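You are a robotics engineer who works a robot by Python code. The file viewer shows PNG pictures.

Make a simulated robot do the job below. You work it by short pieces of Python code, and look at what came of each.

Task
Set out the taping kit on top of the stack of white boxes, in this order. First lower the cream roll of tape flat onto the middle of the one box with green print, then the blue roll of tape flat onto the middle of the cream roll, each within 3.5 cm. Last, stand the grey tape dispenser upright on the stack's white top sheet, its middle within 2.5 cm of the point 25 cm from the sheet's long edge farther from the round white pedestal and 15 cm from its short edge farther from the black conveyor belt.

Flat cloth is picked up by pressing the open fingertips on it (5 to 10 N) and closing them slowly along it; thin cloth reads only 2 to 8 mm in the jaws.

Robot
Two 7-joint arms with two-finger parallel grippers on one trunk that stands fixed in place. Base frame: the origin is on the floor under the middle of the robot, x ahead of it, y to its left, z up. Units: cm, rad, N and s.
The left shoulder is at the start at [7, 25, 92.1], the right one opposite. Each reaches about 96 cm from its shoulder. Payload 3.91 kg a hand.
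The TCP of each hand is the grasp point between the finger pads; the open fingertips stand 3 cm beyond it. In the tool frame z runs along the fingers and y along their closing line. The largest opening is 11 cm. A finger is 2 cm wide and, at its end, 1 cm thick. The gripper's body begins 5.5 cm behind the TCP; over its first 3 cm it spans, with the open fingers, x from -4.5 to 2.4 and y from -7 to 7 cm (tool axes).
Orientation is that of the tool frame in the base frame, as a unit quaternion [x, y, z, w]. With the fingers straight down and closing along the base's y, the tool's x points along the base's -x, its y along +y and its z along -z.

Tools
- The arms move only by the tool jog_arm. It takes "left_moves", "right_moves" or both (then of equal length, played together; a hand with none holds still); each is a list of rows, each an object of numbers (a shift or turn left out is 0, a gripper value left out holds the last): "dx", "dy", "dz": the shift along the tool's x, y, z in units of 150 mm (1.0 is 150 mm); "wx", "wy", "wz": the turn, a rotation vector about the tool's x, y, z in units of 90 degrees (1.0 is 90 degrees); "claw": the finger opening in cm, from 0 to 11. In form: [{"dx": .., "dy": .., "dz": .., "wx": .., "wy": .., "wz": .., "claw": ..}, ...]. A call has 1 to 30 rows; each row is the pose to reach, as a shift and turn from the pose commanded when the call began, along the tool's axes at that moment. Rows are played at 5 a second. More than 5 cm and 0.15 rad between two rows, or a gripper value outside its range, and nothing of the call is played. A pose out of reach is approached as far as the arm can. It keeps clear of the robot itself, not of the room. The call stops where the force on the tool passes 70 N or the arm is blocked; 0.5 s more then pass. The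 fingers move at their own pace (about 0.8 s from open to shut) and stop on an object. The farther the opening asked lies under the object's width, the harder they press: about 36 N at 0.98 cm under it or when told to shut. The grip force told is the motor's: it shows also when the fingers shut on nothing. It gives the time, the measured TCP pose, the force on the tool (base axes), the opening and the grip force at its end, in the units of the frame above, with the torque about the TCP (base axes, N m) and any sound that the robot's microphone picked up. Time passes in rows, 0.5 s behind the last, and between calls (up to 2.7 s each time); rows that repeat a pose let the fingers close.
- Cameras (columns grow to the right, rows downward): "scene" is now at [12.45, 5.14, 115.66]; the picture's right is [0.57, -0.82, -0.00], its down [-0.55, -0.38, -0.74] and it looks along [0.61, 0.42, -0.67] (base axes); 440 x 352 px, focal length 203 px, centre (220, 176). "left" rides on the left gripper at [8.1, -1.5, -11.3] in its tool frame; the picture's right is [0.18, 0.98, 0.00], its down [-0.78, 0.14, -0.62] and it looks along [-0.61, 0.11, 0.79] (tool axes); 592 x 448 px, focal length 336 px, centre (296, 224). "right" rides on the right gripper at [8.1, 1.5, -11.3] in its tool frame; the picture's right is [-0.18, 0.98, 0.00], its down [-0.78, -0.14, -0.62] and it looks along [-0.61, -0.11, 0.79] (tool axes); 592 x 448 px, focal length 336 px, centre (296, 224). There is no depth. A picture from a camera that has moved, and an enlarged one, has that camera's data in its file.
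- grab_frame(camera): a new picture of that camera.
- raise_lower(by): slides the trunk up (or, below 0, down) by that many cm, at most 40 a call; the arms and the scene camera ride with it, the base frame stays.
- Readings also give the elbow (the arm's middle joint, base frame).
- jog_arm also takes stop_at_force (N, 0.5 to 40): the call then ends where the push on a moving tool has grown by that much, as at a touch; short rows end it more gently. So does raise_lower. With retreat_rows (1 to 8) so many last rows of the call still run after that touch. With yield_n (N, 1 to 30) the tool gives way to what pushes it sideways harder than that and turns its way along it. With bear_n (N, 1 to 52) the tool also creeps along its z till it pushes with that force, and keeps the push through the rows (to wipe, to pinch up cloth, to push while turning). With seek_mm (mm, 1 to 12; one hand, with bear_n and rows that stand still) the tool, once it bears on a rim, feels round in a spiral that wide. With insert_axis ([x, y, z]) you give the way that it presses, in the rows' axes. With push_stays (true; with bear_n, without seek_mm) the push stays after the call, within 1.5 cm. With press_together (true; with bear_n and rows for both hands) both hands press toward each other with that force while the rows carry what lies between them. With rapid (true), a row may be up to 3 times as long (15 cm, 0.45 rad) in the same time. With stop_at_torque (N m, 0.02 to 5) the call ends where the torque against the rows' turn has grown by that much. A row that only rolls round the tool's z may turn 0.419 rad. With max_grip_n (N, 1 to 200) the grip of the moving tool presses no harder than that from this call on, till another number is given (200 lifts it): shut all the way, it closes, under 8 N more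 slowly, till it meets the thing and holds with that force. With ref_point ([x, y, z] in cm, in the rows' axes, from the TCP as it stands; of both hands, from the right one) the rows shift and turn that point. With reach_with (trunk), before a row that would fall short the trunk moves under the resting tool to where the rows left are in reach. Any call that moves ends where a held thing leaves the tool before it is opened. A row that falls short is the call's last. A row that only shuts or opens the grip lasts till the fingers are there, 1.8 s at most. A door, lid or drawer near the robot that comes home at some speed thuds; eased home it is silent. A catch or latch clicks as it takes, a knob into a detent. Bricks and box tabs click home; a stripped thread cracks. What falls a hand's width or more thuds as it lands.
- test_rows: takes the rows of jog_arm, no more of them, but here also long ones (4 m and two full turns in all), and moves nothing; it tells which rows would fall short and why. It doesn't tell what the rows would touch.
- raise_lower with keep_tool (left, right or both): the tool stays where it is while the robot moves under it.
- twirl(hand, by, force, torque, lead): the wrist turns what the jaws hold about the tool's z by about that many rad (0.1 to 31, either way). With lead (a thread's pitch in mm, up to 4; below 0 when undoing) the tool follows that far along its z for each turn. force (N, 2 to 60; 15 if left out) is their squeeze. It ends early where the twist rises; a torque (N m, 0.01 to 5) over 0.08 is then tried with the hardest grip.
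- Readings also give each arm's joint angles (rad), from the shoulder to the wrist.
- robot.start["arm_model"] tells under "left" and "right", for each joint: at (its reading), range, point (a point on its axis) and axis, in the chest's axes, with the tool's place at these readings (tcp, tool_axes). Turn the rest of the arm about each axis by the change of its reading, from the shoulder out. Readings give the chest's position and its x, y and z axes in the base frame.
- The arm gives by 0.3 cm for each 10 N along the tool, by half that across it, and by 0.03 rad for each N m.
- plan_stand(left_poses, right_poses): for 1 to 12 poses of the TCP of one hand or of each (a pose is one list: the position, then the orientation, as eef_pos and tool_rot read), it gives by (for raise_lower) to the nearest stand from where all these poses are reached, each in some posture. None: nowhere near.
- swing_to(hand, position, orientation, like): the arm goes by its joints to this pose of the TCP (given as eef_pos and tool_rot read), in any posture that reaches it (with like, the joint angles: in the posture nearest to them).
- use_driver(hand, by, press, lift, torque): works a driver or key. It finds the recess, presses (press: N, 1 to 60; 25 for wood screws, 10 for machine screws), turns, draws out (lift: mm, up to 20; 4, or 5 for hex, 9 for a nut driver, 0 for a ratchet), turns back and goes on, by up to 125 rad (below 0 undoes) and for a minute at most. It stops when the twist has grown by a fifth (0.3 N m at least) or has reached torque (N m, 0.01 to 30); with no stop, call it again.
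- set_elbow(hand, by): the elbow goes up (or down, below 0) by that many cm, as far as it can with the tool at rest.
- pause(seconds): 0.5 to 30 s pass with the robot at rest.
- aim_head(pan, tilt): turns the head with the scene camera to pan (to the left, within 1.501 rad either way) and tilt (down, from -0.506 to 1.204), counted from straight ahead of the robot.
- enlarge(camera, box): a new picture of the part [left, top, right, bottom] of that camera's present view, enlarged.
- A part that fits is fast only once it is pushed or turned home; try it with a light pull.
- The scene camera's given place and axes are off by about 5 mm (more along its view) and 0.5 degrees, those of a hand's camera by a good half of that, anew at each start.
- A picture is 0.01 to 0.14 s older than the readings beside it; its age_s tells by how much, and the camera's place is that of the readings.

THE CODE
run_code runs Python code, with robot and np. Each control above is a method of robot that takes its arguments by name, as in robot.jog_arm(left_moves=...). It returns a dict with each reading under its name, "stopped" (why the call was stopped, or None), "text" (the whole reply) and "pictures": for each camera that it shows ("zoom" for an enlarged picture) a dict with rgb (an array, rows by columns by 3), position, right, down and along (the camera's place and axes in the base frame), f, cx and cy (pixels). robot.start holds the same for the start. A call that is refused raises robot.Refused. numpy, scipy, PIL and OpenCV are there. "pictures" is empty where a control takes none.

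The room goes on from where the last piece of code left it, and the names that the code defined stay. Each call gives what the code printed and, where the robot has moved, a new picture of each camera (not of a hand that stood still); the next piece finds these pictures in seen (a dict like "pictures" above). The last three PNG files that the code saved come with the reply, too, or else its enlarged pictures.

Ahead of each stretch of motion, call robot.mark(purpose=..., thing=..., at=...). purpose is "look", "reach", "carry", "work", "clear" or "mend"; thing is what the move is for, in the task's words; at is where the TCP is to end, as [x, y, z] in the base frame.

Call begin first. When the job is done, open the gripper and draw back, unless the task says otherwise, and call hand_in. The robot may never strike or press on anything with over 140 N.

Request:
begin()

```text
The code runs in /workdir/runs/start0.
t: 0.0
left_eef_pos: [42.89, 56.44, 107.75]
left_tool_rot: [0.001, 1.0, -0.001, -0.001]
left_contact_force: [0.3, 0.1, 0.3]
left_torque: [-0.02, 0.0, 0.03]
left_grip_width: 10.98
left_finger_force: 0.1
left_joint angles: [0.058, 2.162, 0.253, 1.513, 2.171, -1.869, 0.096]
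left_elbow: [7.52, 57.89, 114.7]
right_eef_pos: [49.16, 9.23, 101.58]
right_tool_rot: [0.0, 1.0, 0.0, -0.001]
right_contact_force: [0.7, 0.3, 0.4]
right_torque: [0.0, -0.01, 0.01]
right_grip_width: 11.0
right_finger_force: 0.0
right_joint angles: [1.991, 0.065, -1.332, 1.419, -1.18, 1.876, -1.676]
right_elbow: [43.22, -25.65, 108.82]
trunk travel left (down, up): [-35.6, 58.4]
chest position: [0.35, 0.09, 92.12]
chest axes: [[1.0, 0.0, -0.0031], [0.0, 1.0, -0.0021], [0.0031, 0.0021, 1.0]]
head pan, tilt: [0.604, 0.733]
at 0 s; pictures: scene, right, left
```

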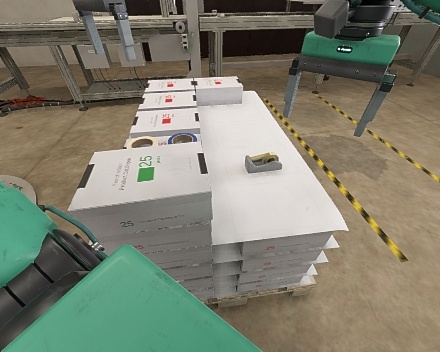

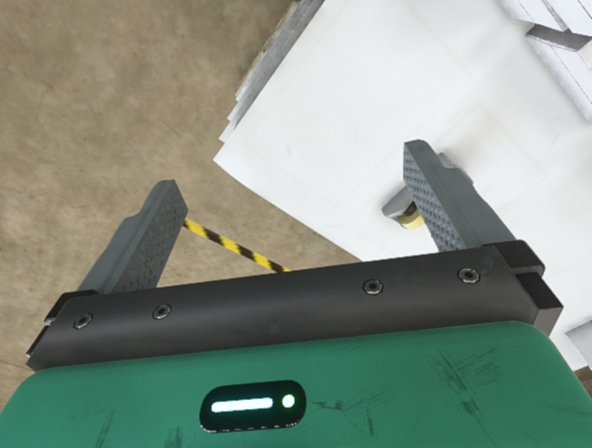

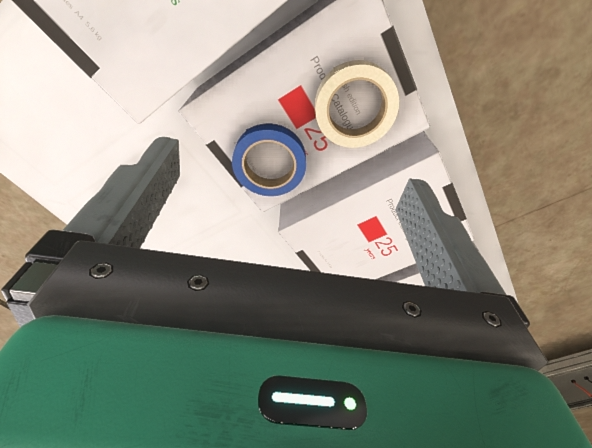

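```python
from PIL import Image
import json
S=robot.start
print(S.keys())
for k,p in S['pictures'].items():
    print(k,{a:(b if a!='rgb' else b.shape) for a,b in p.items()})
    Image.fromarray(p['rgb']).save(f'start_{k}.png')
print(S['arm_model'])
z=robot.enlarge(camera='scene',box=[0,0,440,352])
print(z['text'])
p=z['pictures']['zoom']; print({a:(b if a!='rgb' else b.shape) for a,b in p.items()})
Image.fromarray(p['rgb']).save('z0.png')
z1=robot.enlarge(camera='scene',box=[60,60,360,300]);p=z1['pictures']['zoom']; print({a:(b if a!='rgb' else b.shape) for a,b in p.items()})
Image.fromarray(p['rgb']).save('z1.png')
```

```text
dict_keys(['stopped', 'text', 't', 'left_eef_pos', 'left_tool_rot', 'left_contact_force', 'left_torque', 'left_grip_width', 'left_finger_force', 'left_joint angles', 'left_elbow', 'right_eef_pos', 'right_tool_rot', 'right_contact_force', 'right_torque', 'right_grip_width', 'right_finger_force', 'right_joint angles', 'right_elbow', 'trunk travel left (down, up)', 'chest position', 'chest axes', 'head pan, tilt', 'pictures', 'arm_model'])
scene {'position': array([ 12.45,   5.14, 115.66]), 'right': array([ 5.684e-01, -8.228e-01, -1.000e-04]), 'down': array([-0.5531, -0.382 , -0.7403]), 'along': array([ 0.6091,  0.4208, -0.6722]), 'f': 203.0, 'cx': 220.0, 'cy': 176.0, 'age_s': 0.092, 'rgb': (352, 440, 3)}
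right {'position': array([ 41.24,  10.82, 112.78]), 'right': array([ 0.178 ,  0.984 , -0.0014]), 'down': array([ 0.7774, -0.1397,  0.6132]), 'along': array([ 0.6033, -0.1103, -0.7899]), 'f': 335.7, 'cx': 296.0, 'cy': 224.0, 'age_s': 0.101, 'rgb': (448, 592, 3)}
left {'position': array([ 35.01,  54.93, 118.92]), 'right': array([-1.782e-01,  9.840e-01, -9.000e-04]), 'down': array([0.7762, 0.1411, 0.6146]), 'along': array([ 0.6049,  0.1088, -0.7889]), 'f': 335.7, 'cx': 296.0, 'cy': 224.0, 'age_s': 0.076, 'rgb': (448, 592, 3)}
{'left': {'at': [0.05847, 2.16264, 0.25272, 1.51337, 2.17119, -1.86837, 0.09582], 'range': [[-1.15192, 2.96706], [-0.40143, 2.56563], [-2.56563, 2.56563], [0.03491, 2.51327], [-2.86234, 2.86234], [-2.00713, 2.00713], [-3.00197, 3.00197]], 'point': [[6.71, 17.25, 0.09], [6.71, 24.81, 0.11], [6.3, 34.76, 6.81], [7.25, 57.68, 22.98], [18.32, 58.26, 27.59], [42.22, 55.94, 35.09], [42.25, 55.96, 29.59]], 'axis': [[0.0, -1.0, -0.0021], [0.9981, -0.0001, 0.0615], [0.0343, -0.8288, -0.5585], [0.299, 0.5417, -0.7856], [-0.9501, 0.0923, -0.298], [-0.0955, -0.9954, -0.0037], [-0.0053, -0.0032, 1.0]], 'slides': [False, False, False, False, False, False, False], 'tcp': [42.32, 56.0, 16.09], 'tool_axes': [[-1.0, -0.0001, -0.0053], [-0.0001, 1.0, 0.0032], [0.0053, 0.0032, -1.0]]}, 'right': {'at': [1.99142, 0.06528, -1.33081, 1.41825, -1.17897, 1.87588, -1.67639], 'range': [[-1.15192, 2.96706], [-0.40143, 2.56563], [-2.56563, 2.56563], [0.03491, 2.51327], [-2.86234, 2.86234], [-2.00713, 2.00713], [-3.00197, 3.00197]], 'point': [[6.71, -17.63, 0.02], [6.71, -25.19, 0.0], [17.63, -25.98, 4.92], [43.02, -25.9, 16.9], [46.0, -15.1, 21.23], [48.49, 8.73, 28.89], [48.51, 8.75, 23.39]], 'axis': [[0.0, -1.0, -0.0021], [0.4111, 0.0019, -0.9116], [0.9096, -0.0661, 0.4101], [-0.4135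, -0.239, 0.8786], [0.0988, 0.9475, 0.3042], [-0.9944, 0.1053, -0.0048], [0.0052, 0.0035, -1.0]], 'slides': [False, False, False, False, False, False, False], 'tcp': [48.58, 8.8, 9.89], 'tool_axes': [[-1.0, -0.0001, -0.0052], [-0.0001, 1.0, 0.0035], [0.0052, 0.0035, -1.0]]}}
1.00 times; it has an f, cx and cy of its own
{'position': array([ 12.45,   5.14, 115.66]), 'right': array([ 5.684e-01, -8.228e-01, -1.000e-04]), 'down': array([-0.5531, -0.382 , -0.7403]), 'along': array([ 0.6091,  0.4208, -0.6722]), 'f': 203.0, 'cx': 220.0, 'cy': 176.0, 'age_s': 0.092, 'rgb': (352, 440, 3)}
{'position': array([ 12.45,   5.14, 115.66]), 'right': array([ 5.684e-01, -8.228e-01, -1.000e-04]), 'down': array([-0.5531, -0.382 , -0.7403]), 'along': array([ 0.6091,  0.4208, -0.6722]), 'f': 297.8, 'cx': 234.7, 'cy': 170.1, 'age_s': 0.092, 'rgb': (352, 440, 3)}
at 0 s; pictures: start_left.png, z0.png, z1.png
```

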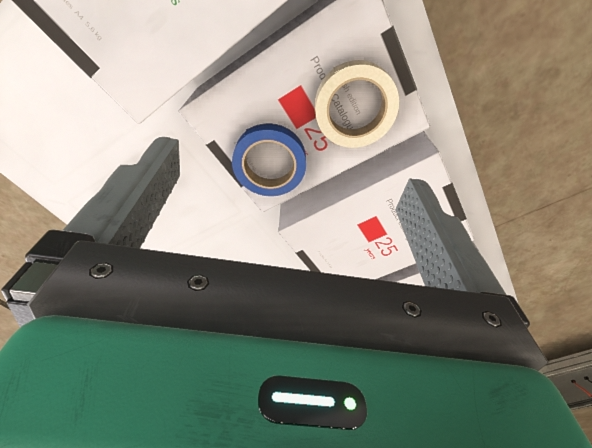

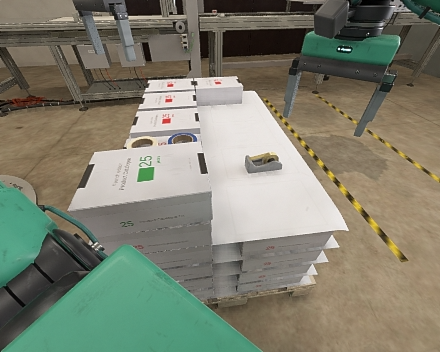

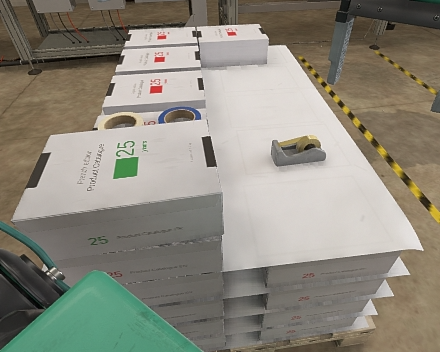

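```python
import cv2
def mosaic(cam, n=4, region=None):
    p0=robot.grab_frame(camera=cam)['pictures'][cam]
    H,W=p0['rgb'].shape[:2]
    out=np.zeros((H*n,W*n,3),np.uint8)
    w=W//n;h=H//n
    for i in range(n):
        for j in range(n):
            if region is not None:
                if (i+1)*w<=region[0] or i*w>=region[2] or (j+1)*h<=region[1] or j*h>=region[3]: continue
            p=robot.enlarge(camera=cam,box=[i*w,j*h,(i+1)*w,(j+1)*h])['pictures']['zoom']
            out[j*H:(j+1)*H,i*W:(i+1)*W]=p['rgb']
            info=(p['f'],p['cx']+i*W,p['cy']+j*H)
    q=dict(p0); q['rgb']=out; q['f'],q['cx'],q['cy']=info
    return q
MS=mosaic('scene');ML=mosaic('left');MR=mosaic('right')
for n,m in (('MS',MS),('ML',ML),('MR',MR)):
    print(m['f'],m['cx'],m['cy'],m['rgb'].shape)
    Image.fromarray(m['rgb']).save(n+'.png')
```

```text
812.2 880.0 704.0 (1408, 1760, 3)
1342.6 1184.0 896.0 (1792, 2368, 3)
1342.6 1184.0 896.0 (1792, 2368, 3)
at 0 s; pictures: MS.png
```

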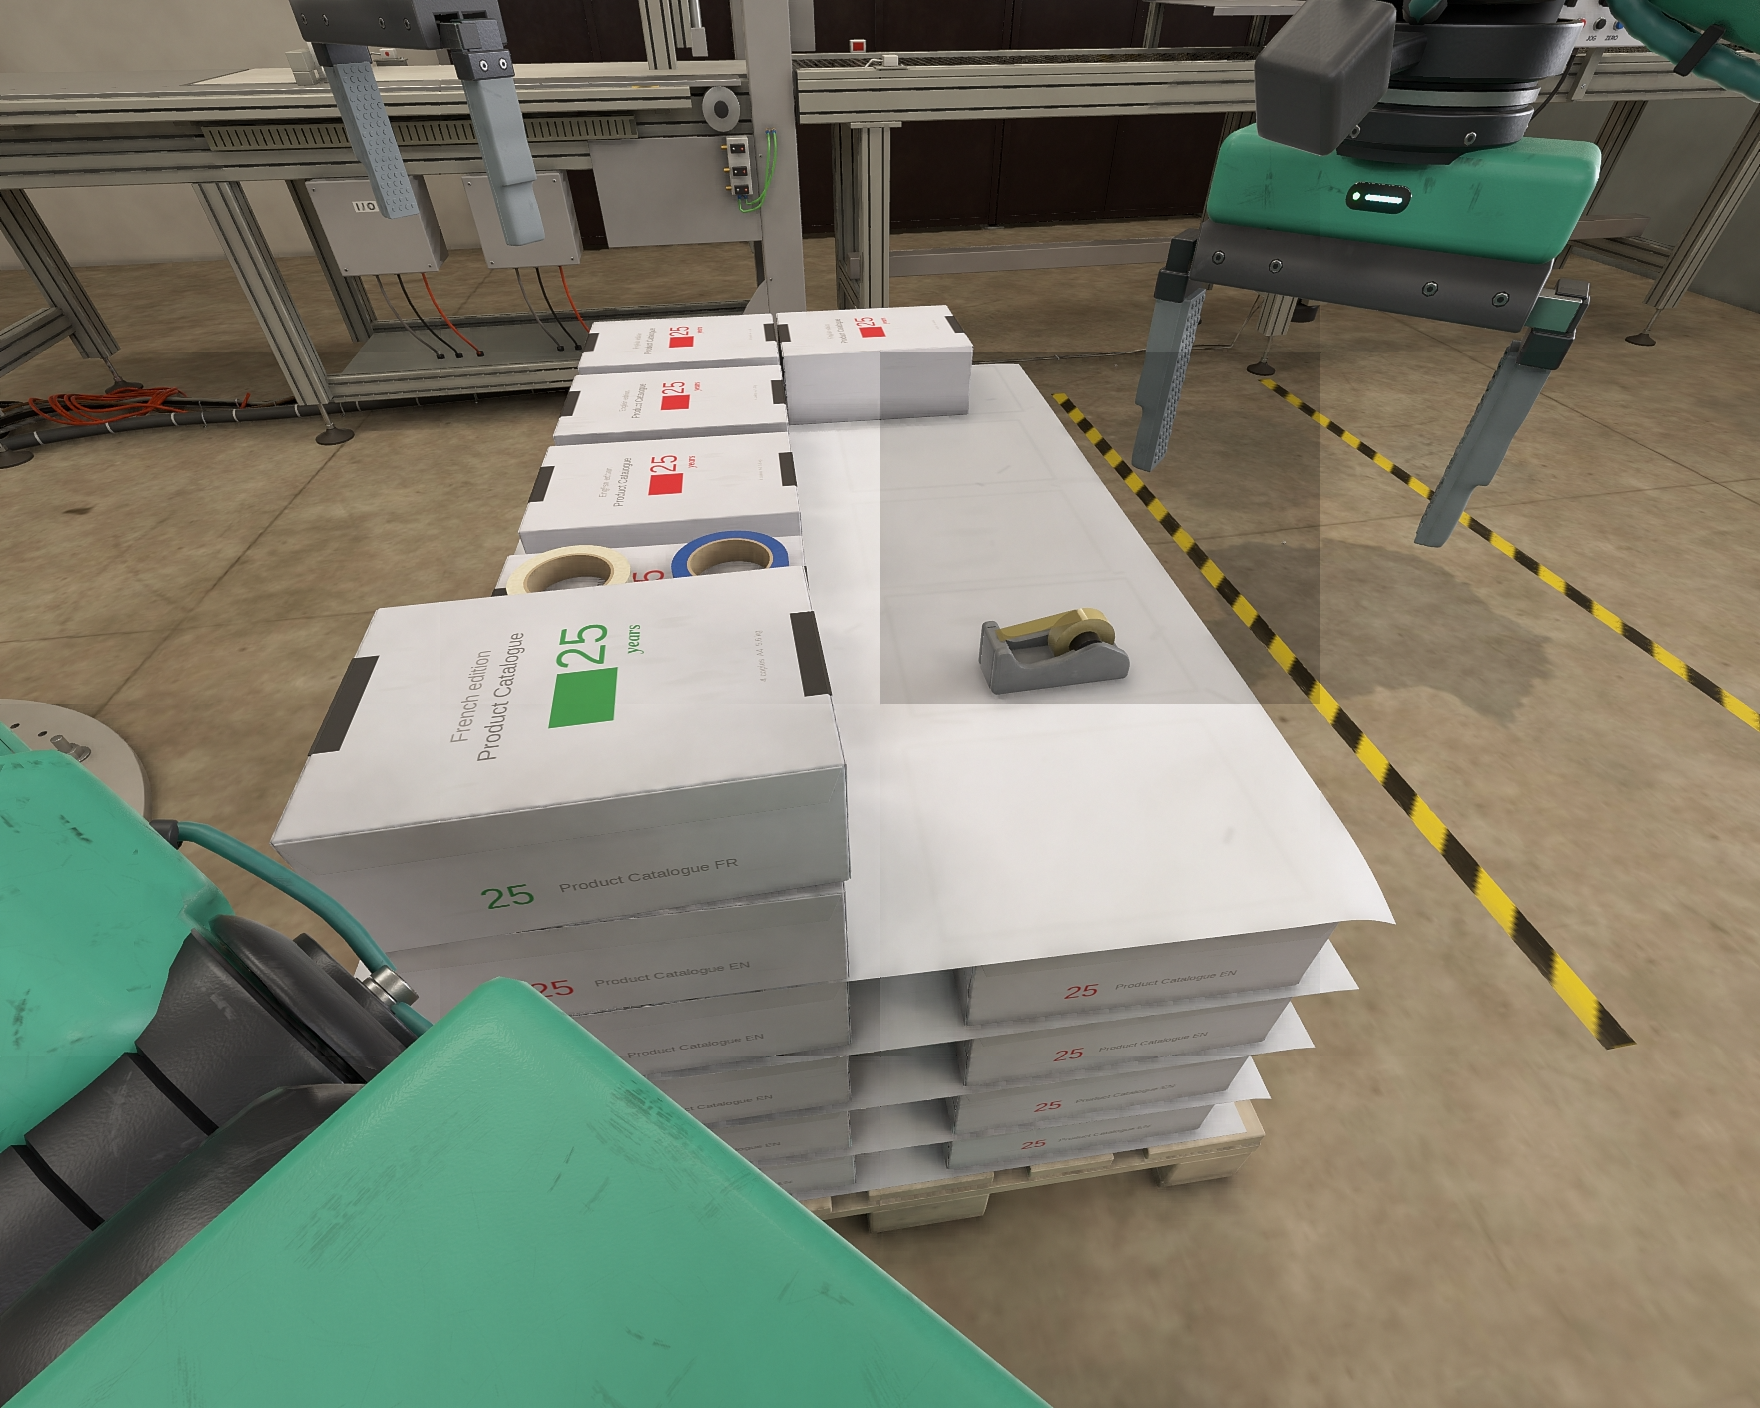

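View /workdir/runs/start0/ML.png

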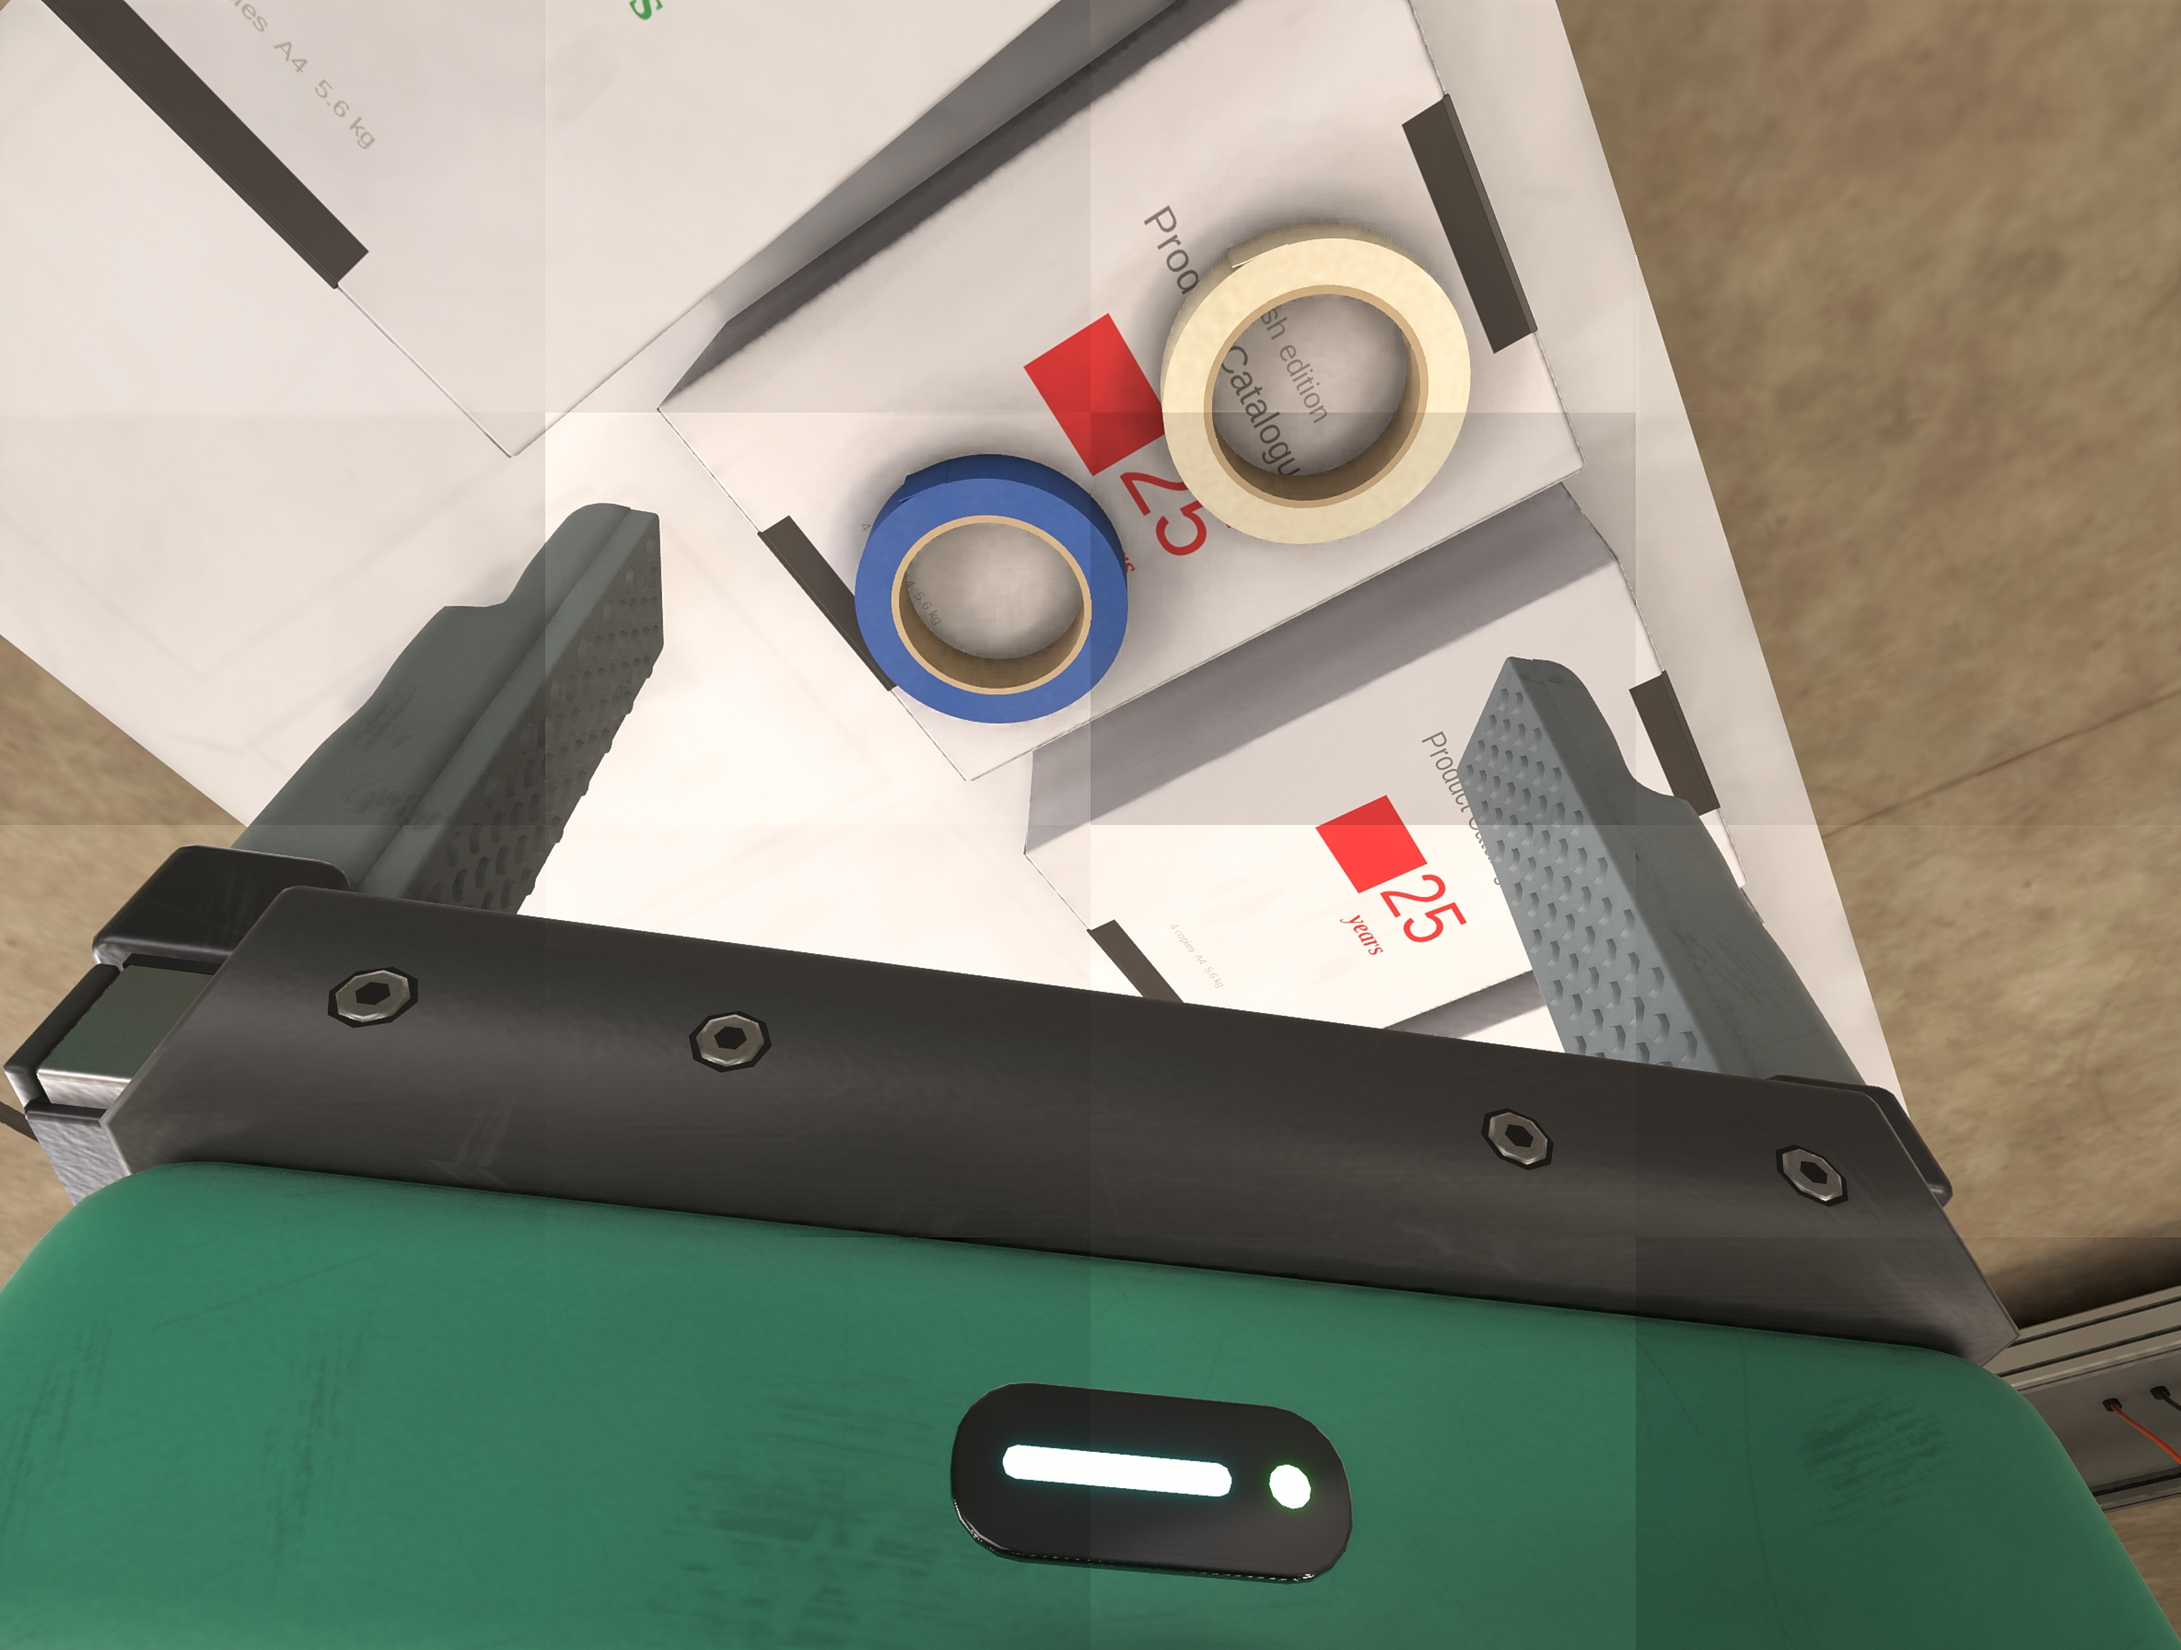

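View /workdir/runs/start0/MR.png

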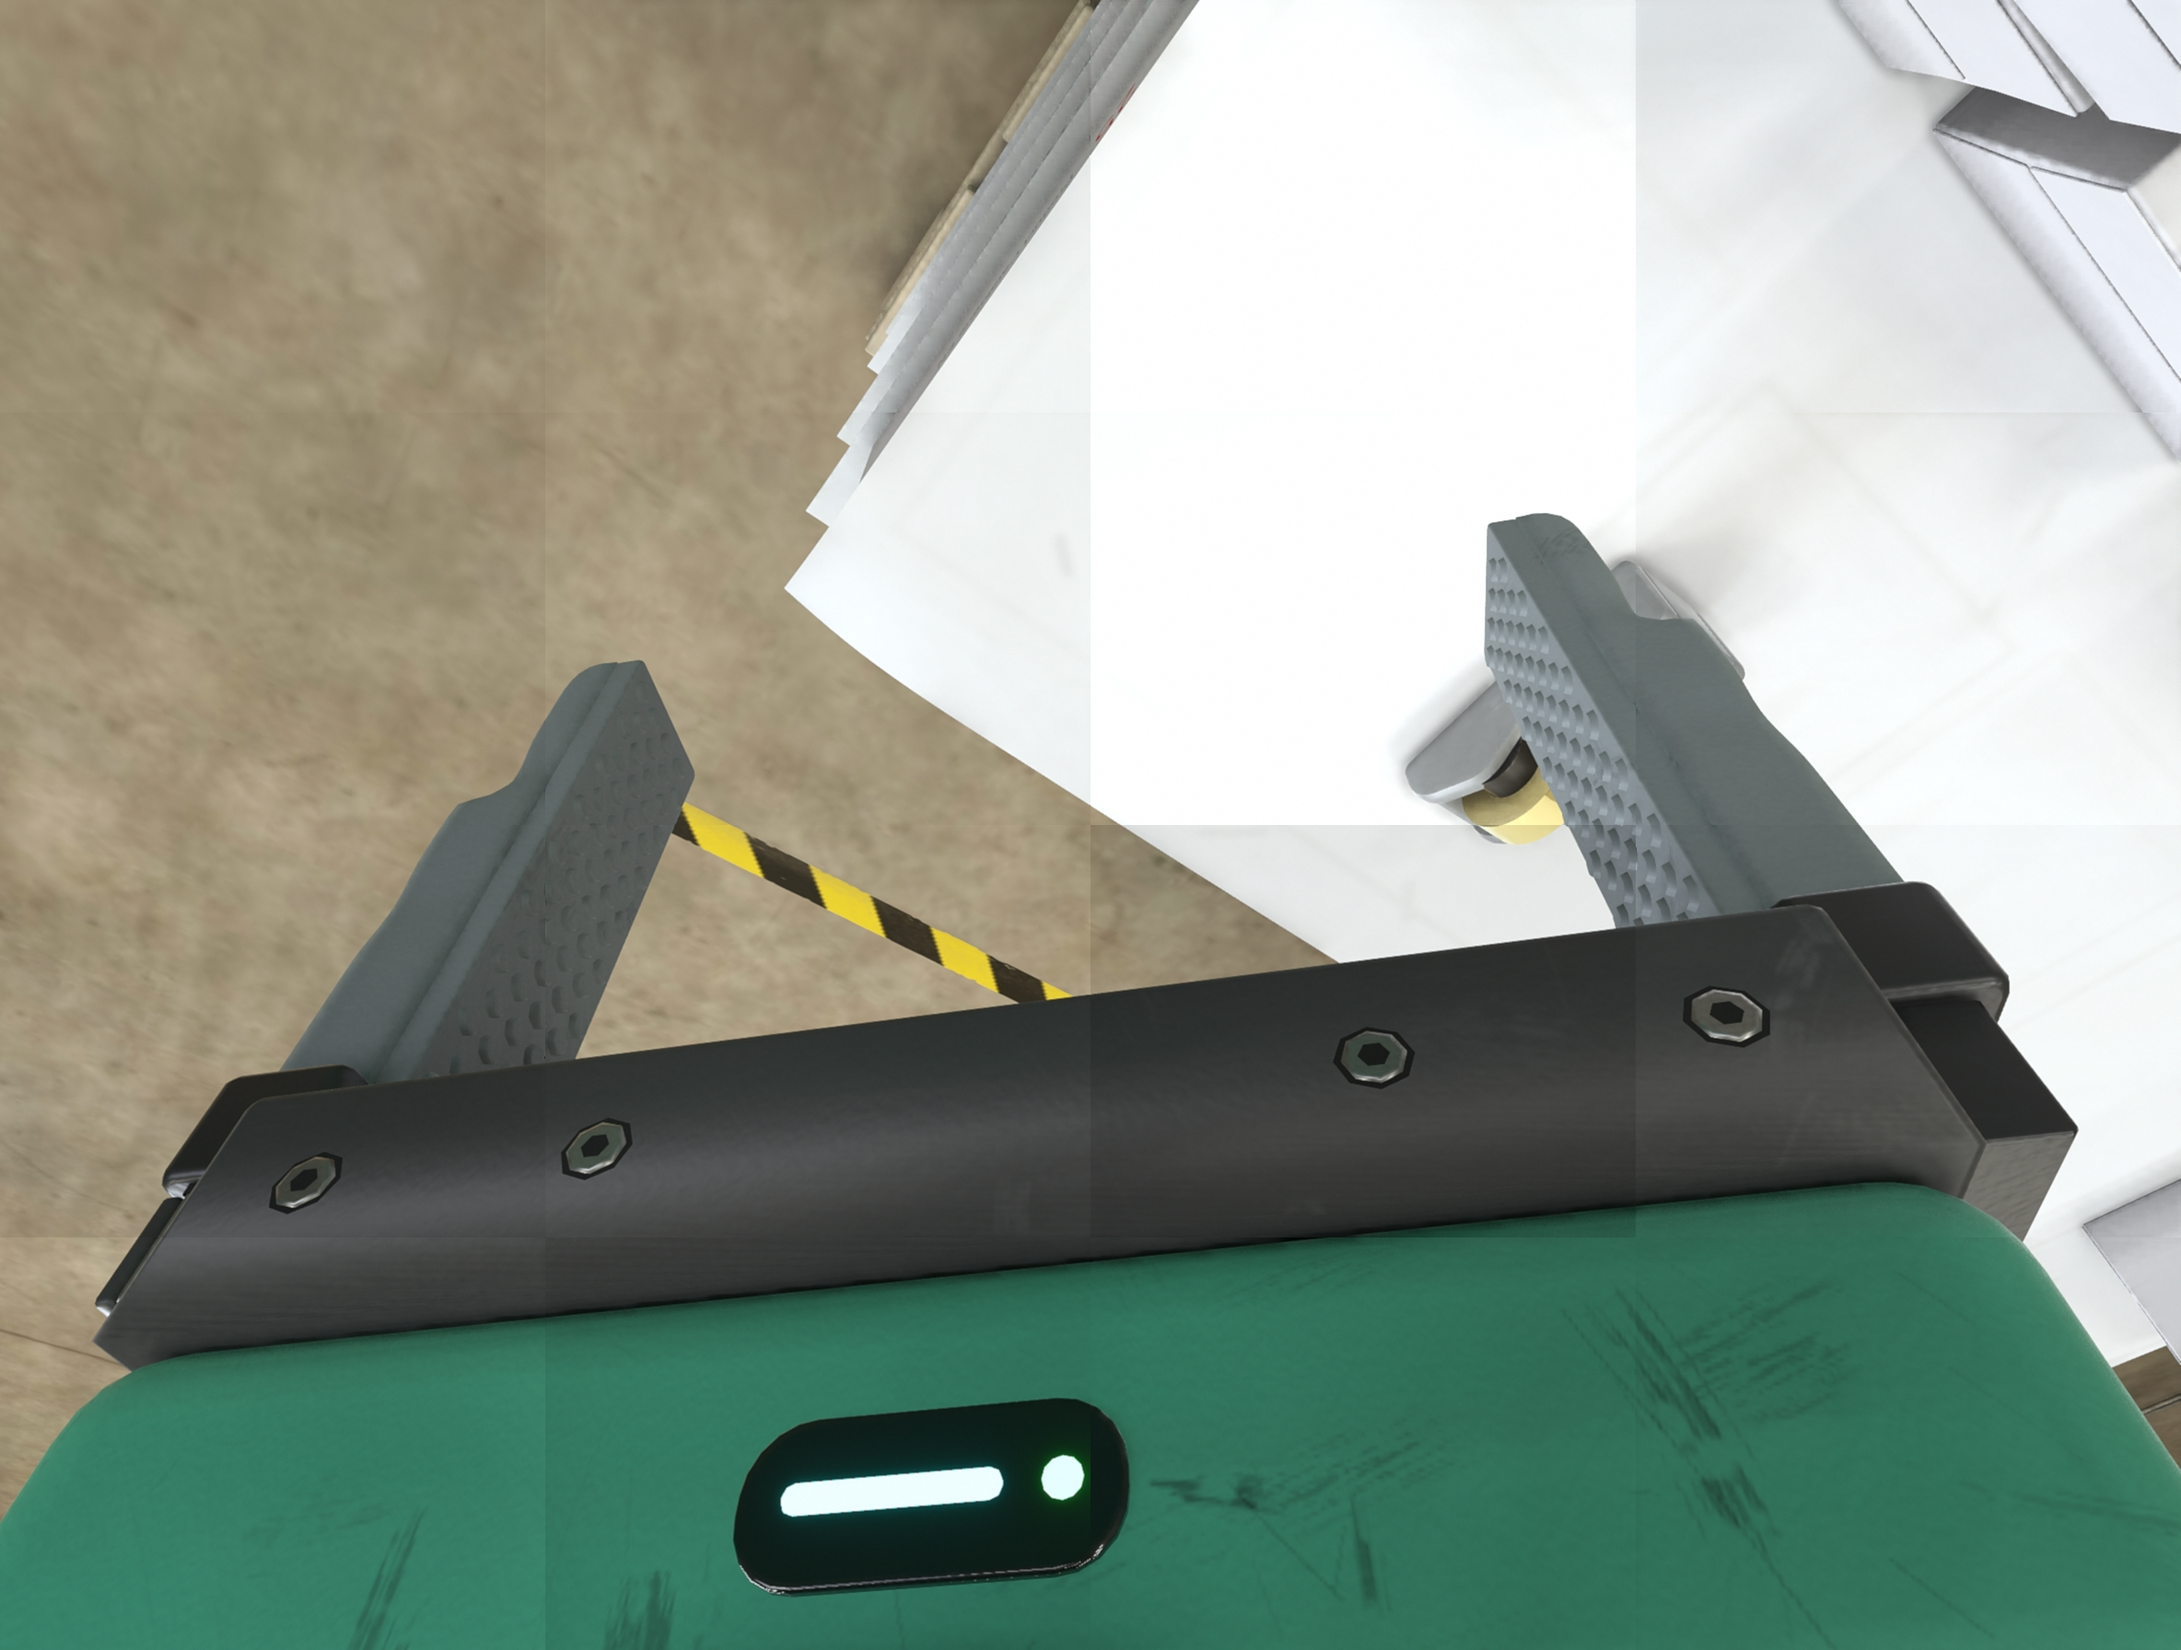

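```python
def ray(p,u,v):
    d=np.array(p['along'])+np.array(p['right'])*(u-p['cx'])/p['f']+np.array(p['down'])*(v-p['cy'])/p['f']
    return np.array(p['position'],float),d/np.linalg.norm(d)
def tri(*obs):
    A=np.zeros((3,3));b=np.zeros(3);R=[]
    for p,u,v in obs:
        o,d=ray(p,u,v);M=np.eye(3)-np.outer(d,d);A+=M;b+=M@o;R.append((o,M))
    x=np.linalg.solve(A,b)
    return x,[round(float(np.linalg.norm(M@(x-o))),2) for o,M in R]
def onz(p,u,v,z):
    o,d=ray(p,u,v);return o+d*(z-o[2])/d[2]
def proj(p,X):
    d=np.array(X,float)-p['position'];z=d@p['along']
    return np.array([p['cx']+p['f']*(d@p['right'])/z,p['cy']+p['f']*(d@p['down'])/z]).T
np.set_printoptions(precision=2,suppress=True)
k=2368/2212
for n,s,l in [('g far right',(806,566),(519,463)),('tape',(813,611),(341,291)),('tape in',(790,613),(374,255)),('r1',(681,492),(1334,840)),('r2',(648,495),(1406,807)),('r3',(651,476),(1447,876)),('r4',(683,473),(1379,906)),('blue',(730,555),(1005,612)),('cream',(568,572),(1335,398)),('b3 nr',(799,510),(1040,866))]:
    print(n,*tri((MS,*s),(ML,l[0]*k,l[1]*k)))
for n,s,l in [('sheet',(1395,923),(796,597)),('sheet2',(1358,989),(818,518)),('sheet3',(1314,1047),(849,442)),('sheet4',(1271,1098),(880,372))]:
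    print(n,*tri((MS,*s),(MR,l[0]*k,l[1]*k)))
def crop(m,box,s,name):
    im=Image.fromarray(m['rgb']).crop(box);im=im.resize((im.width*s,im.height*s),Image.LANCZOS);im.save(name)
crop(MS,(480,500,840,640),4,'c1.png')
crop(MS,(950,580,1160,720),6,'c2.png')
```

```text
g far right [52.58 39.82 81.84] [0.13, 0.13]
tape [48.17 35.6  82.05] [0.05, 0.05]
tape in [47.   36.71 82.13] [0.04, 0.04]
r1 [69.83 72.47 71.02] [0.1, 0.1]
r2 [67.41 75.34 70.84] [0.11, 0.11]
r3 [71.2  78.81 70.68] [0.17, 0.17]
r4 [73.68 76.02 70.8 ] [0.1, 0.1]
blue [59.22 55.06 73.99] [0.21, 0.21]
cream [48.63 65.58 73.93] [0.16, 0.16]
b3 nr [74.1  58.65 71.04] [0.01, 0.01]
sheet [65.18 -8.11 59.74] [0.18, 0.18]
sheet2 [65.41 -8.97 49.93] [0.19, 0.19]
sheet3 [65.29 -9.05 39.17] [0.2, 0.2]
sheet4 [64.82 -8.7  27.87] [0.17, 0.17]
at 0 s; pictures: c1.png, c2.png
```

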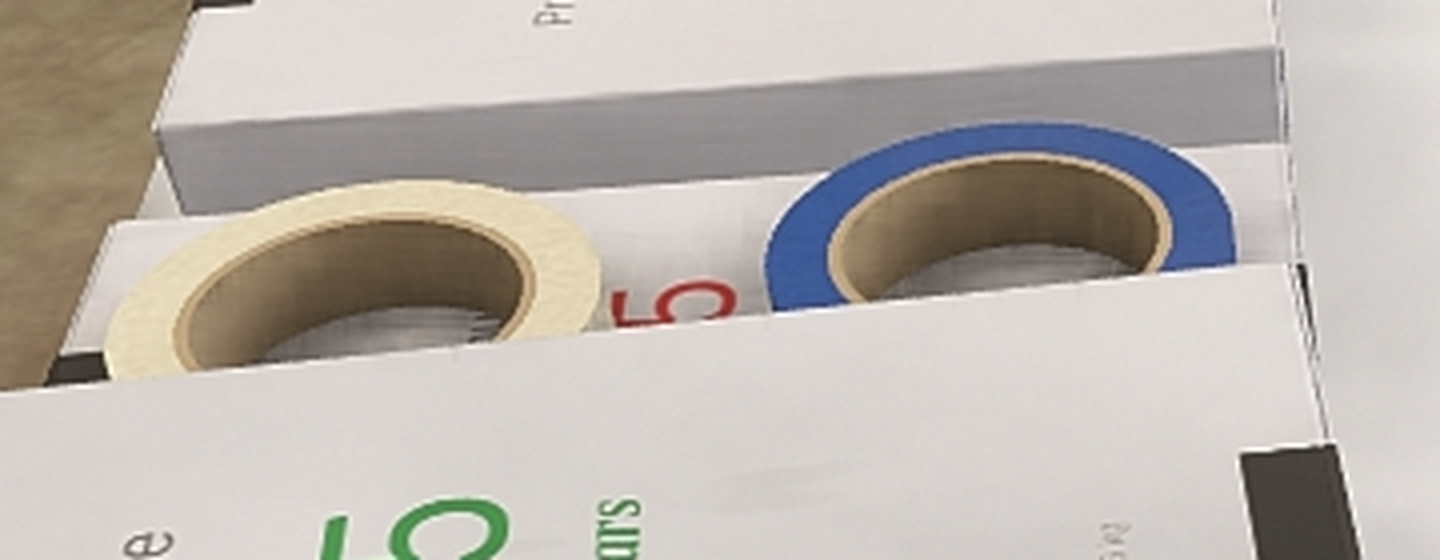

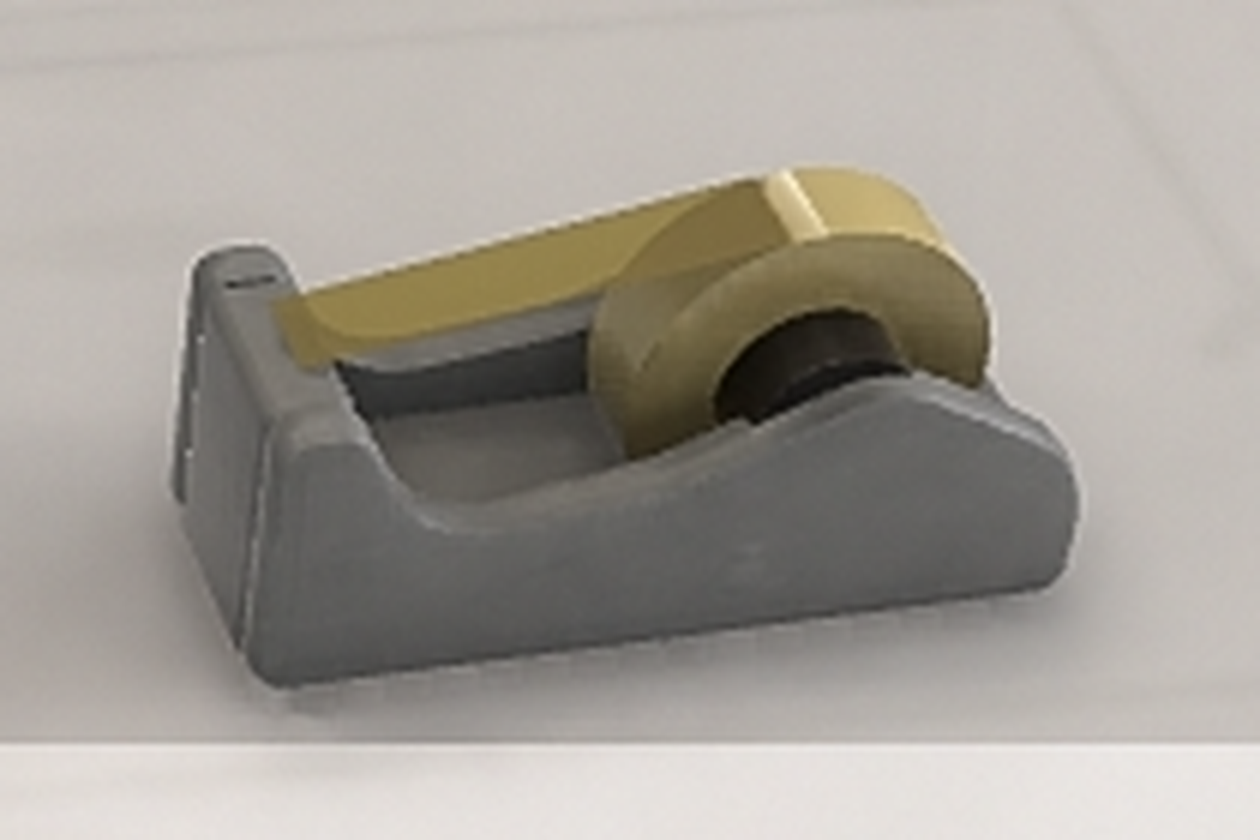

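```python
for z in (81.5,82):
    G=np.array([onz(MS,*q,z) for q in [(806,566),(378,609),(272,843),(845,765)]])
    print(G,G.mean(0),[round(np.linalg.norm(G[i]-G[(i+1)%4]),2) for i in range(4)])
print('box2 L',[onz(ML,q[0]*k,q[1]*k,70.9) for q in [(667,414),(982,792),(1606,472)]])
from scipy.optimize import least_squares
def fitc(P):
    P=np.array(P)[:,:2];c=P.mean(0)
    r=least_squares(lambda x:np.linalg.norm(P-x[:2],axis=1)-x[2],[*c,5],loss='soft_l1',f_scale=0.05)
    return r.x,np.abs(r.fun).mean()
cream_o=[(1350,241),(1491,380),(1320,551),(1179,410),(1450,285),(1225,515),(1440,500)]
cream_i=[(1345,297),(1440,390),(1325,507),(1229,415)]
blue_o=[(1003,485),(1144,615),(1012,734),(867,608)]
blue_i=[(1002,530),(1099,617),(1010,698),(912,608)]
for n,q in (('co',cream_o),('ci',cream_i),('bo',blue_o),('bi',blue_i)):
    print(n,fitc([onz(ML,a*k,b*k,74) for a,b in q]))
for z in (59.5,60,60.5):
    print(z)
    print(' S near',[onz(MS,*q,z)[:2] for q in [(850,979),(975,965),(1150,944),(1320,923),(1395,923)]])
    print(' S right',[onz(MS,*q,z)[:2] for q in [(1019,365),(1140,535),(1258,703),(1320,793)]])
    print(' R near',[onz(MR,q[0]*k,q[1]*k,z)[:2] for q in [(1216,0),(1106,155),(873,488),(796,597)]])
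    print(' R right',[onz(MR,q[0]*k,q[1]*k,z)[:2] for q in [(1360,976),(1138,837),(920,698)]])
    print(' L right',[onz(ML,q[0]*k,q[1]*k,z)[:2] for q in [(0,645),(248,837)]])
    print(' L left',[onz(ML,q[0]*k,q[1]*k,z)[:2] for q in [(1578,0),(1843,837),(1935,1125)]])
def ortho(m,z,x0,x1,y0,y1,s=10):
    xs=np.arange(x1,x0,-1/s);ys=np.arange(y1,y0,-1/s)
    X,Y=np.meshgrid(xs,ys,indexing='ij')
    P=np.stack([X,Y,np.full_like(X,z)],-1).reshape(-1,3)
    uv=proj(m,P).reshape(*X.shape,2).astype(np.float32)-0.5
    return cv2.remap(m['rgb'],uv[...,0],uv[...,1],cv2.INTER_LINEAR)
Image.fromarray(np.hstack([ortho(MS,60,20,100,-20,60),ortho(MR,60,20,100,-20,60)])).save('o.png')
```

```text
[[53.17 40.19 81.5 ]
 [31.26 61.96 81.5 ]
 [16.25 46.68 81.5 ]
 [37.94 25.21 81.5 ]] [34.66 43.51 81.5 ] [np.float64(30.88), np.float64(21.42), np.float64(30.52), np.float64(21.36)]
[[52.57 39.68 82.  ]
 [30.99 61.13 82.  ]
 [16.2  46.07 82.  ]
 [37.57 24.91 82.  ]] [34.33 42.95 82.  ] [np.float64(30.43), np.float64(21.11), np.float64(30.07), np.float64(21.05)]
box2 L [array([54.56, 41.27, 70.9 ]), array([70.23, 55.31, 70.9 ]), array([50.29, 77.75, 70.9 ])]
co (array([48.81, 65.69,  5.52]), np.float64(0.03930931843890268))
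ci (array([48.79, 65.68,  3.75]), np.float64(0.001977844797140804))
bo (array([59.25, 55.21,  5.52]), np.float64(0.005008687998931949))
bi (array([59.25, 55.2 ,  3.73]), np.float64(0.004523857429438949))
59.5
 S near [array([36.84, 24.73]), array([43.17, 17.59]), array([52.45,  7.31]), array([61.91, -3.1 ]), array([65.29, -8.  ])]
 S right [array([157.36,  73.08]), array([110.65,  30.81]), array([85.59,  8.35]), array([76.29,  0.16])]
 R near [array([45.69, 13.9 ]), array([49.8 ,  9.19]), array([60.88, -3.29]), array([65.36, -8.38])]
 R right [array([94.76, 16.24]), array([82.24,  5.07]), array([71.73, -4.14])]
 L right [array([78.34,  2.35]), array([89.8 , 12.39])]
 L left [array([35.99, 74.  ]), array([ 72.66, 106.64]), array([ 95.99, 127.48])]
60
 S near [array([36.63, 24.55]), array([42.9 , 17.48]), array([52.09,  7.29]), array([61.47, -3.03]), array([64.82, -7.88])]
 S right [array([156.07,  72.48]), array([109.78,  30.58]), array([84.94,  8.32]), array([75.72,  0.2 ])]
 R near [array([45.65, 13.87]), array([49.72,  9.21]), array([60.69, -3.15]), array([65.13, -8.2 ])]
 R right [array([94.26, 16.19]), array([81.86,  5.13]), array([71.44, -4.  ])]
 L right [array([77.97,  2.8 ]), array([89.34, 12.75])]
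 L left [array([35.98, 73.84]), array([ 72.34, 106.21]), array([ 95.48, 126.87])]
60.5
 S near [array([36.41, 24.38]), array([42.62, 17.37]), array([51.74,  7.27]), array([61.03, -2.95]), array([64.35, -7.76])]
 S right [array([154.78,  71.87]), array([108.91,  30.36]), array([84.29,  8.29]), array([75.15,  0.25])]
 R near [array([45.6 , 13.84]), array([49.64,  9.22]), array([60.51, -3.02]), array([64.91, -8.02])]
 R right [array([93.76, 16.14]), array([81.47,  5.18]), array([71.16, -3.86])]
 L right [array([77.61,  3.24]), array([88.88, 13.1 ])]
 L left [array([35.98, 73.68]), array([ 72.03, 105.77]), array([ 94.96, 126.26])]
at 0 s; pictures: o.png
```

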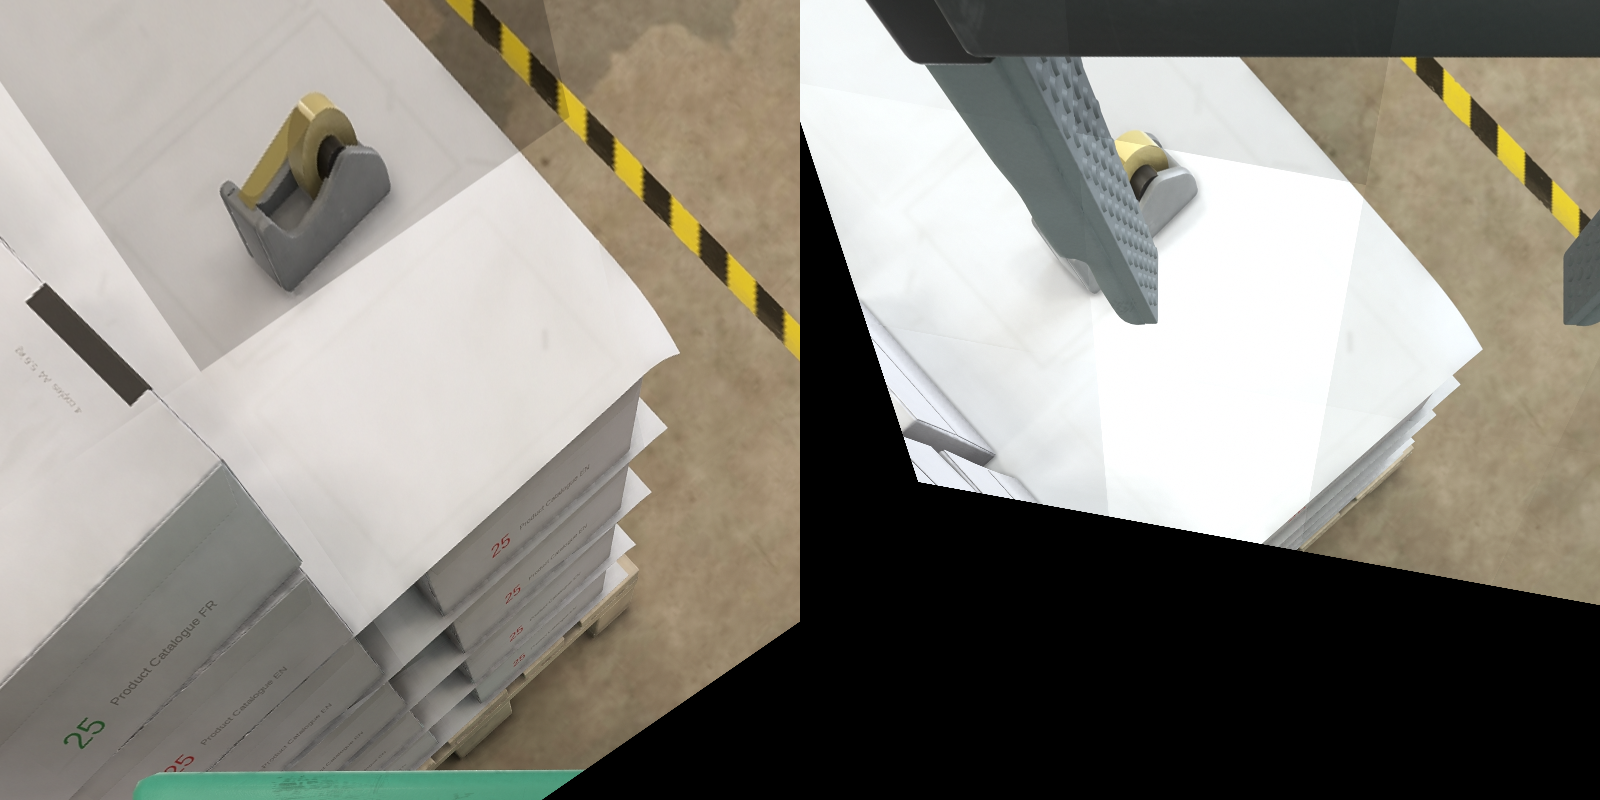

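```python
from scipy.spatial.transform import Rotation as Rot, Slerp
def vert(p,top,bot,z):
    X=onz(p,*top,z);o,d=ray(p,*bot)
    t=((X-o)[:2]@d[:2])/(d[:2]@d[:2]);return X,o+t*d
print(vert(MS,(737.5,540.5),(738.75,561.25),74),vert(MS,(580,555.2),(583,576.5),74))
last=dict(S)
def Rdown(yaw): return Rot.from_euler('z',yaw)*Rot.from_quat([0,1,0,0])
def pose(h='left'): return np.array(last[h+'_eef_pos'],float),Rot.from_quat(last[h+'_tool_rot'])
def mkrows(P,Rs,C,h='left',base=None):
    p0,R0=base or pose(h);rows=[]
    for p,R,c in zip(P,Rs,C):
        d=R0.inv().apply(np.array(p)-p0)/15;w=(R0.inv()*R).as_rotvec()/(np.pi/2)
        r=dict(dx=float(d[0]),dy=float(d[1]),dz=float(d[2]),wx=float(w[0]),wy=float(w[1]),wz=float(w[2]))
        if c is not None:r['claw']=float(c)
        rows.append(r)
    return rows
W=[(48.8,70.3,84),(48.8,70.3,74.3),(48.8,70.3,90),(34.4,47.6,90),(34.4,47.6,85.3),(34.4,47.6,94),(59.25,59.85,90),(59.25,59.85,74.3),(59.25,59.85,93),(34.4,47.6,93)]
t=robot.test_rows(left_moves=mkrows(W,[Rdown(0)]*len(W),[None]*len(W)));print(t)
D=[onz(MS,950+a/6,580+b/6,59.7) for a,b in [(255,690),(1060,588),(178,510)]];print(D, np.linalg.norm(D[0]-D[1]),np.linalg.norm(D[0]-D[2]),np.degrees(np.arctan2(*(D[1]-D[0])[1::-1])),(D[1]+D[2])/2)
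```

```text
(array([61.88, 56.27, 74.  ]), array([61.77, 56.37, 71.65])) (array([51.31, 66.85, 74.  ]), array([51.07, 66.99, 71.67]))
{'stopped': None, 'text': 'every row is in reach', 'every row is in reach': '', 'pictures': {}}
[array([70.93, 31.36, 59.7 ]), array([81.43, 20.94, 59.7 ]), array([74.45, 34.86, 59.7 ])] 14.784972562402759 4.968955361902231 -44.769206129129145 [77.94 27.9  59.7 ]
at 0 s; pictures: scene
```

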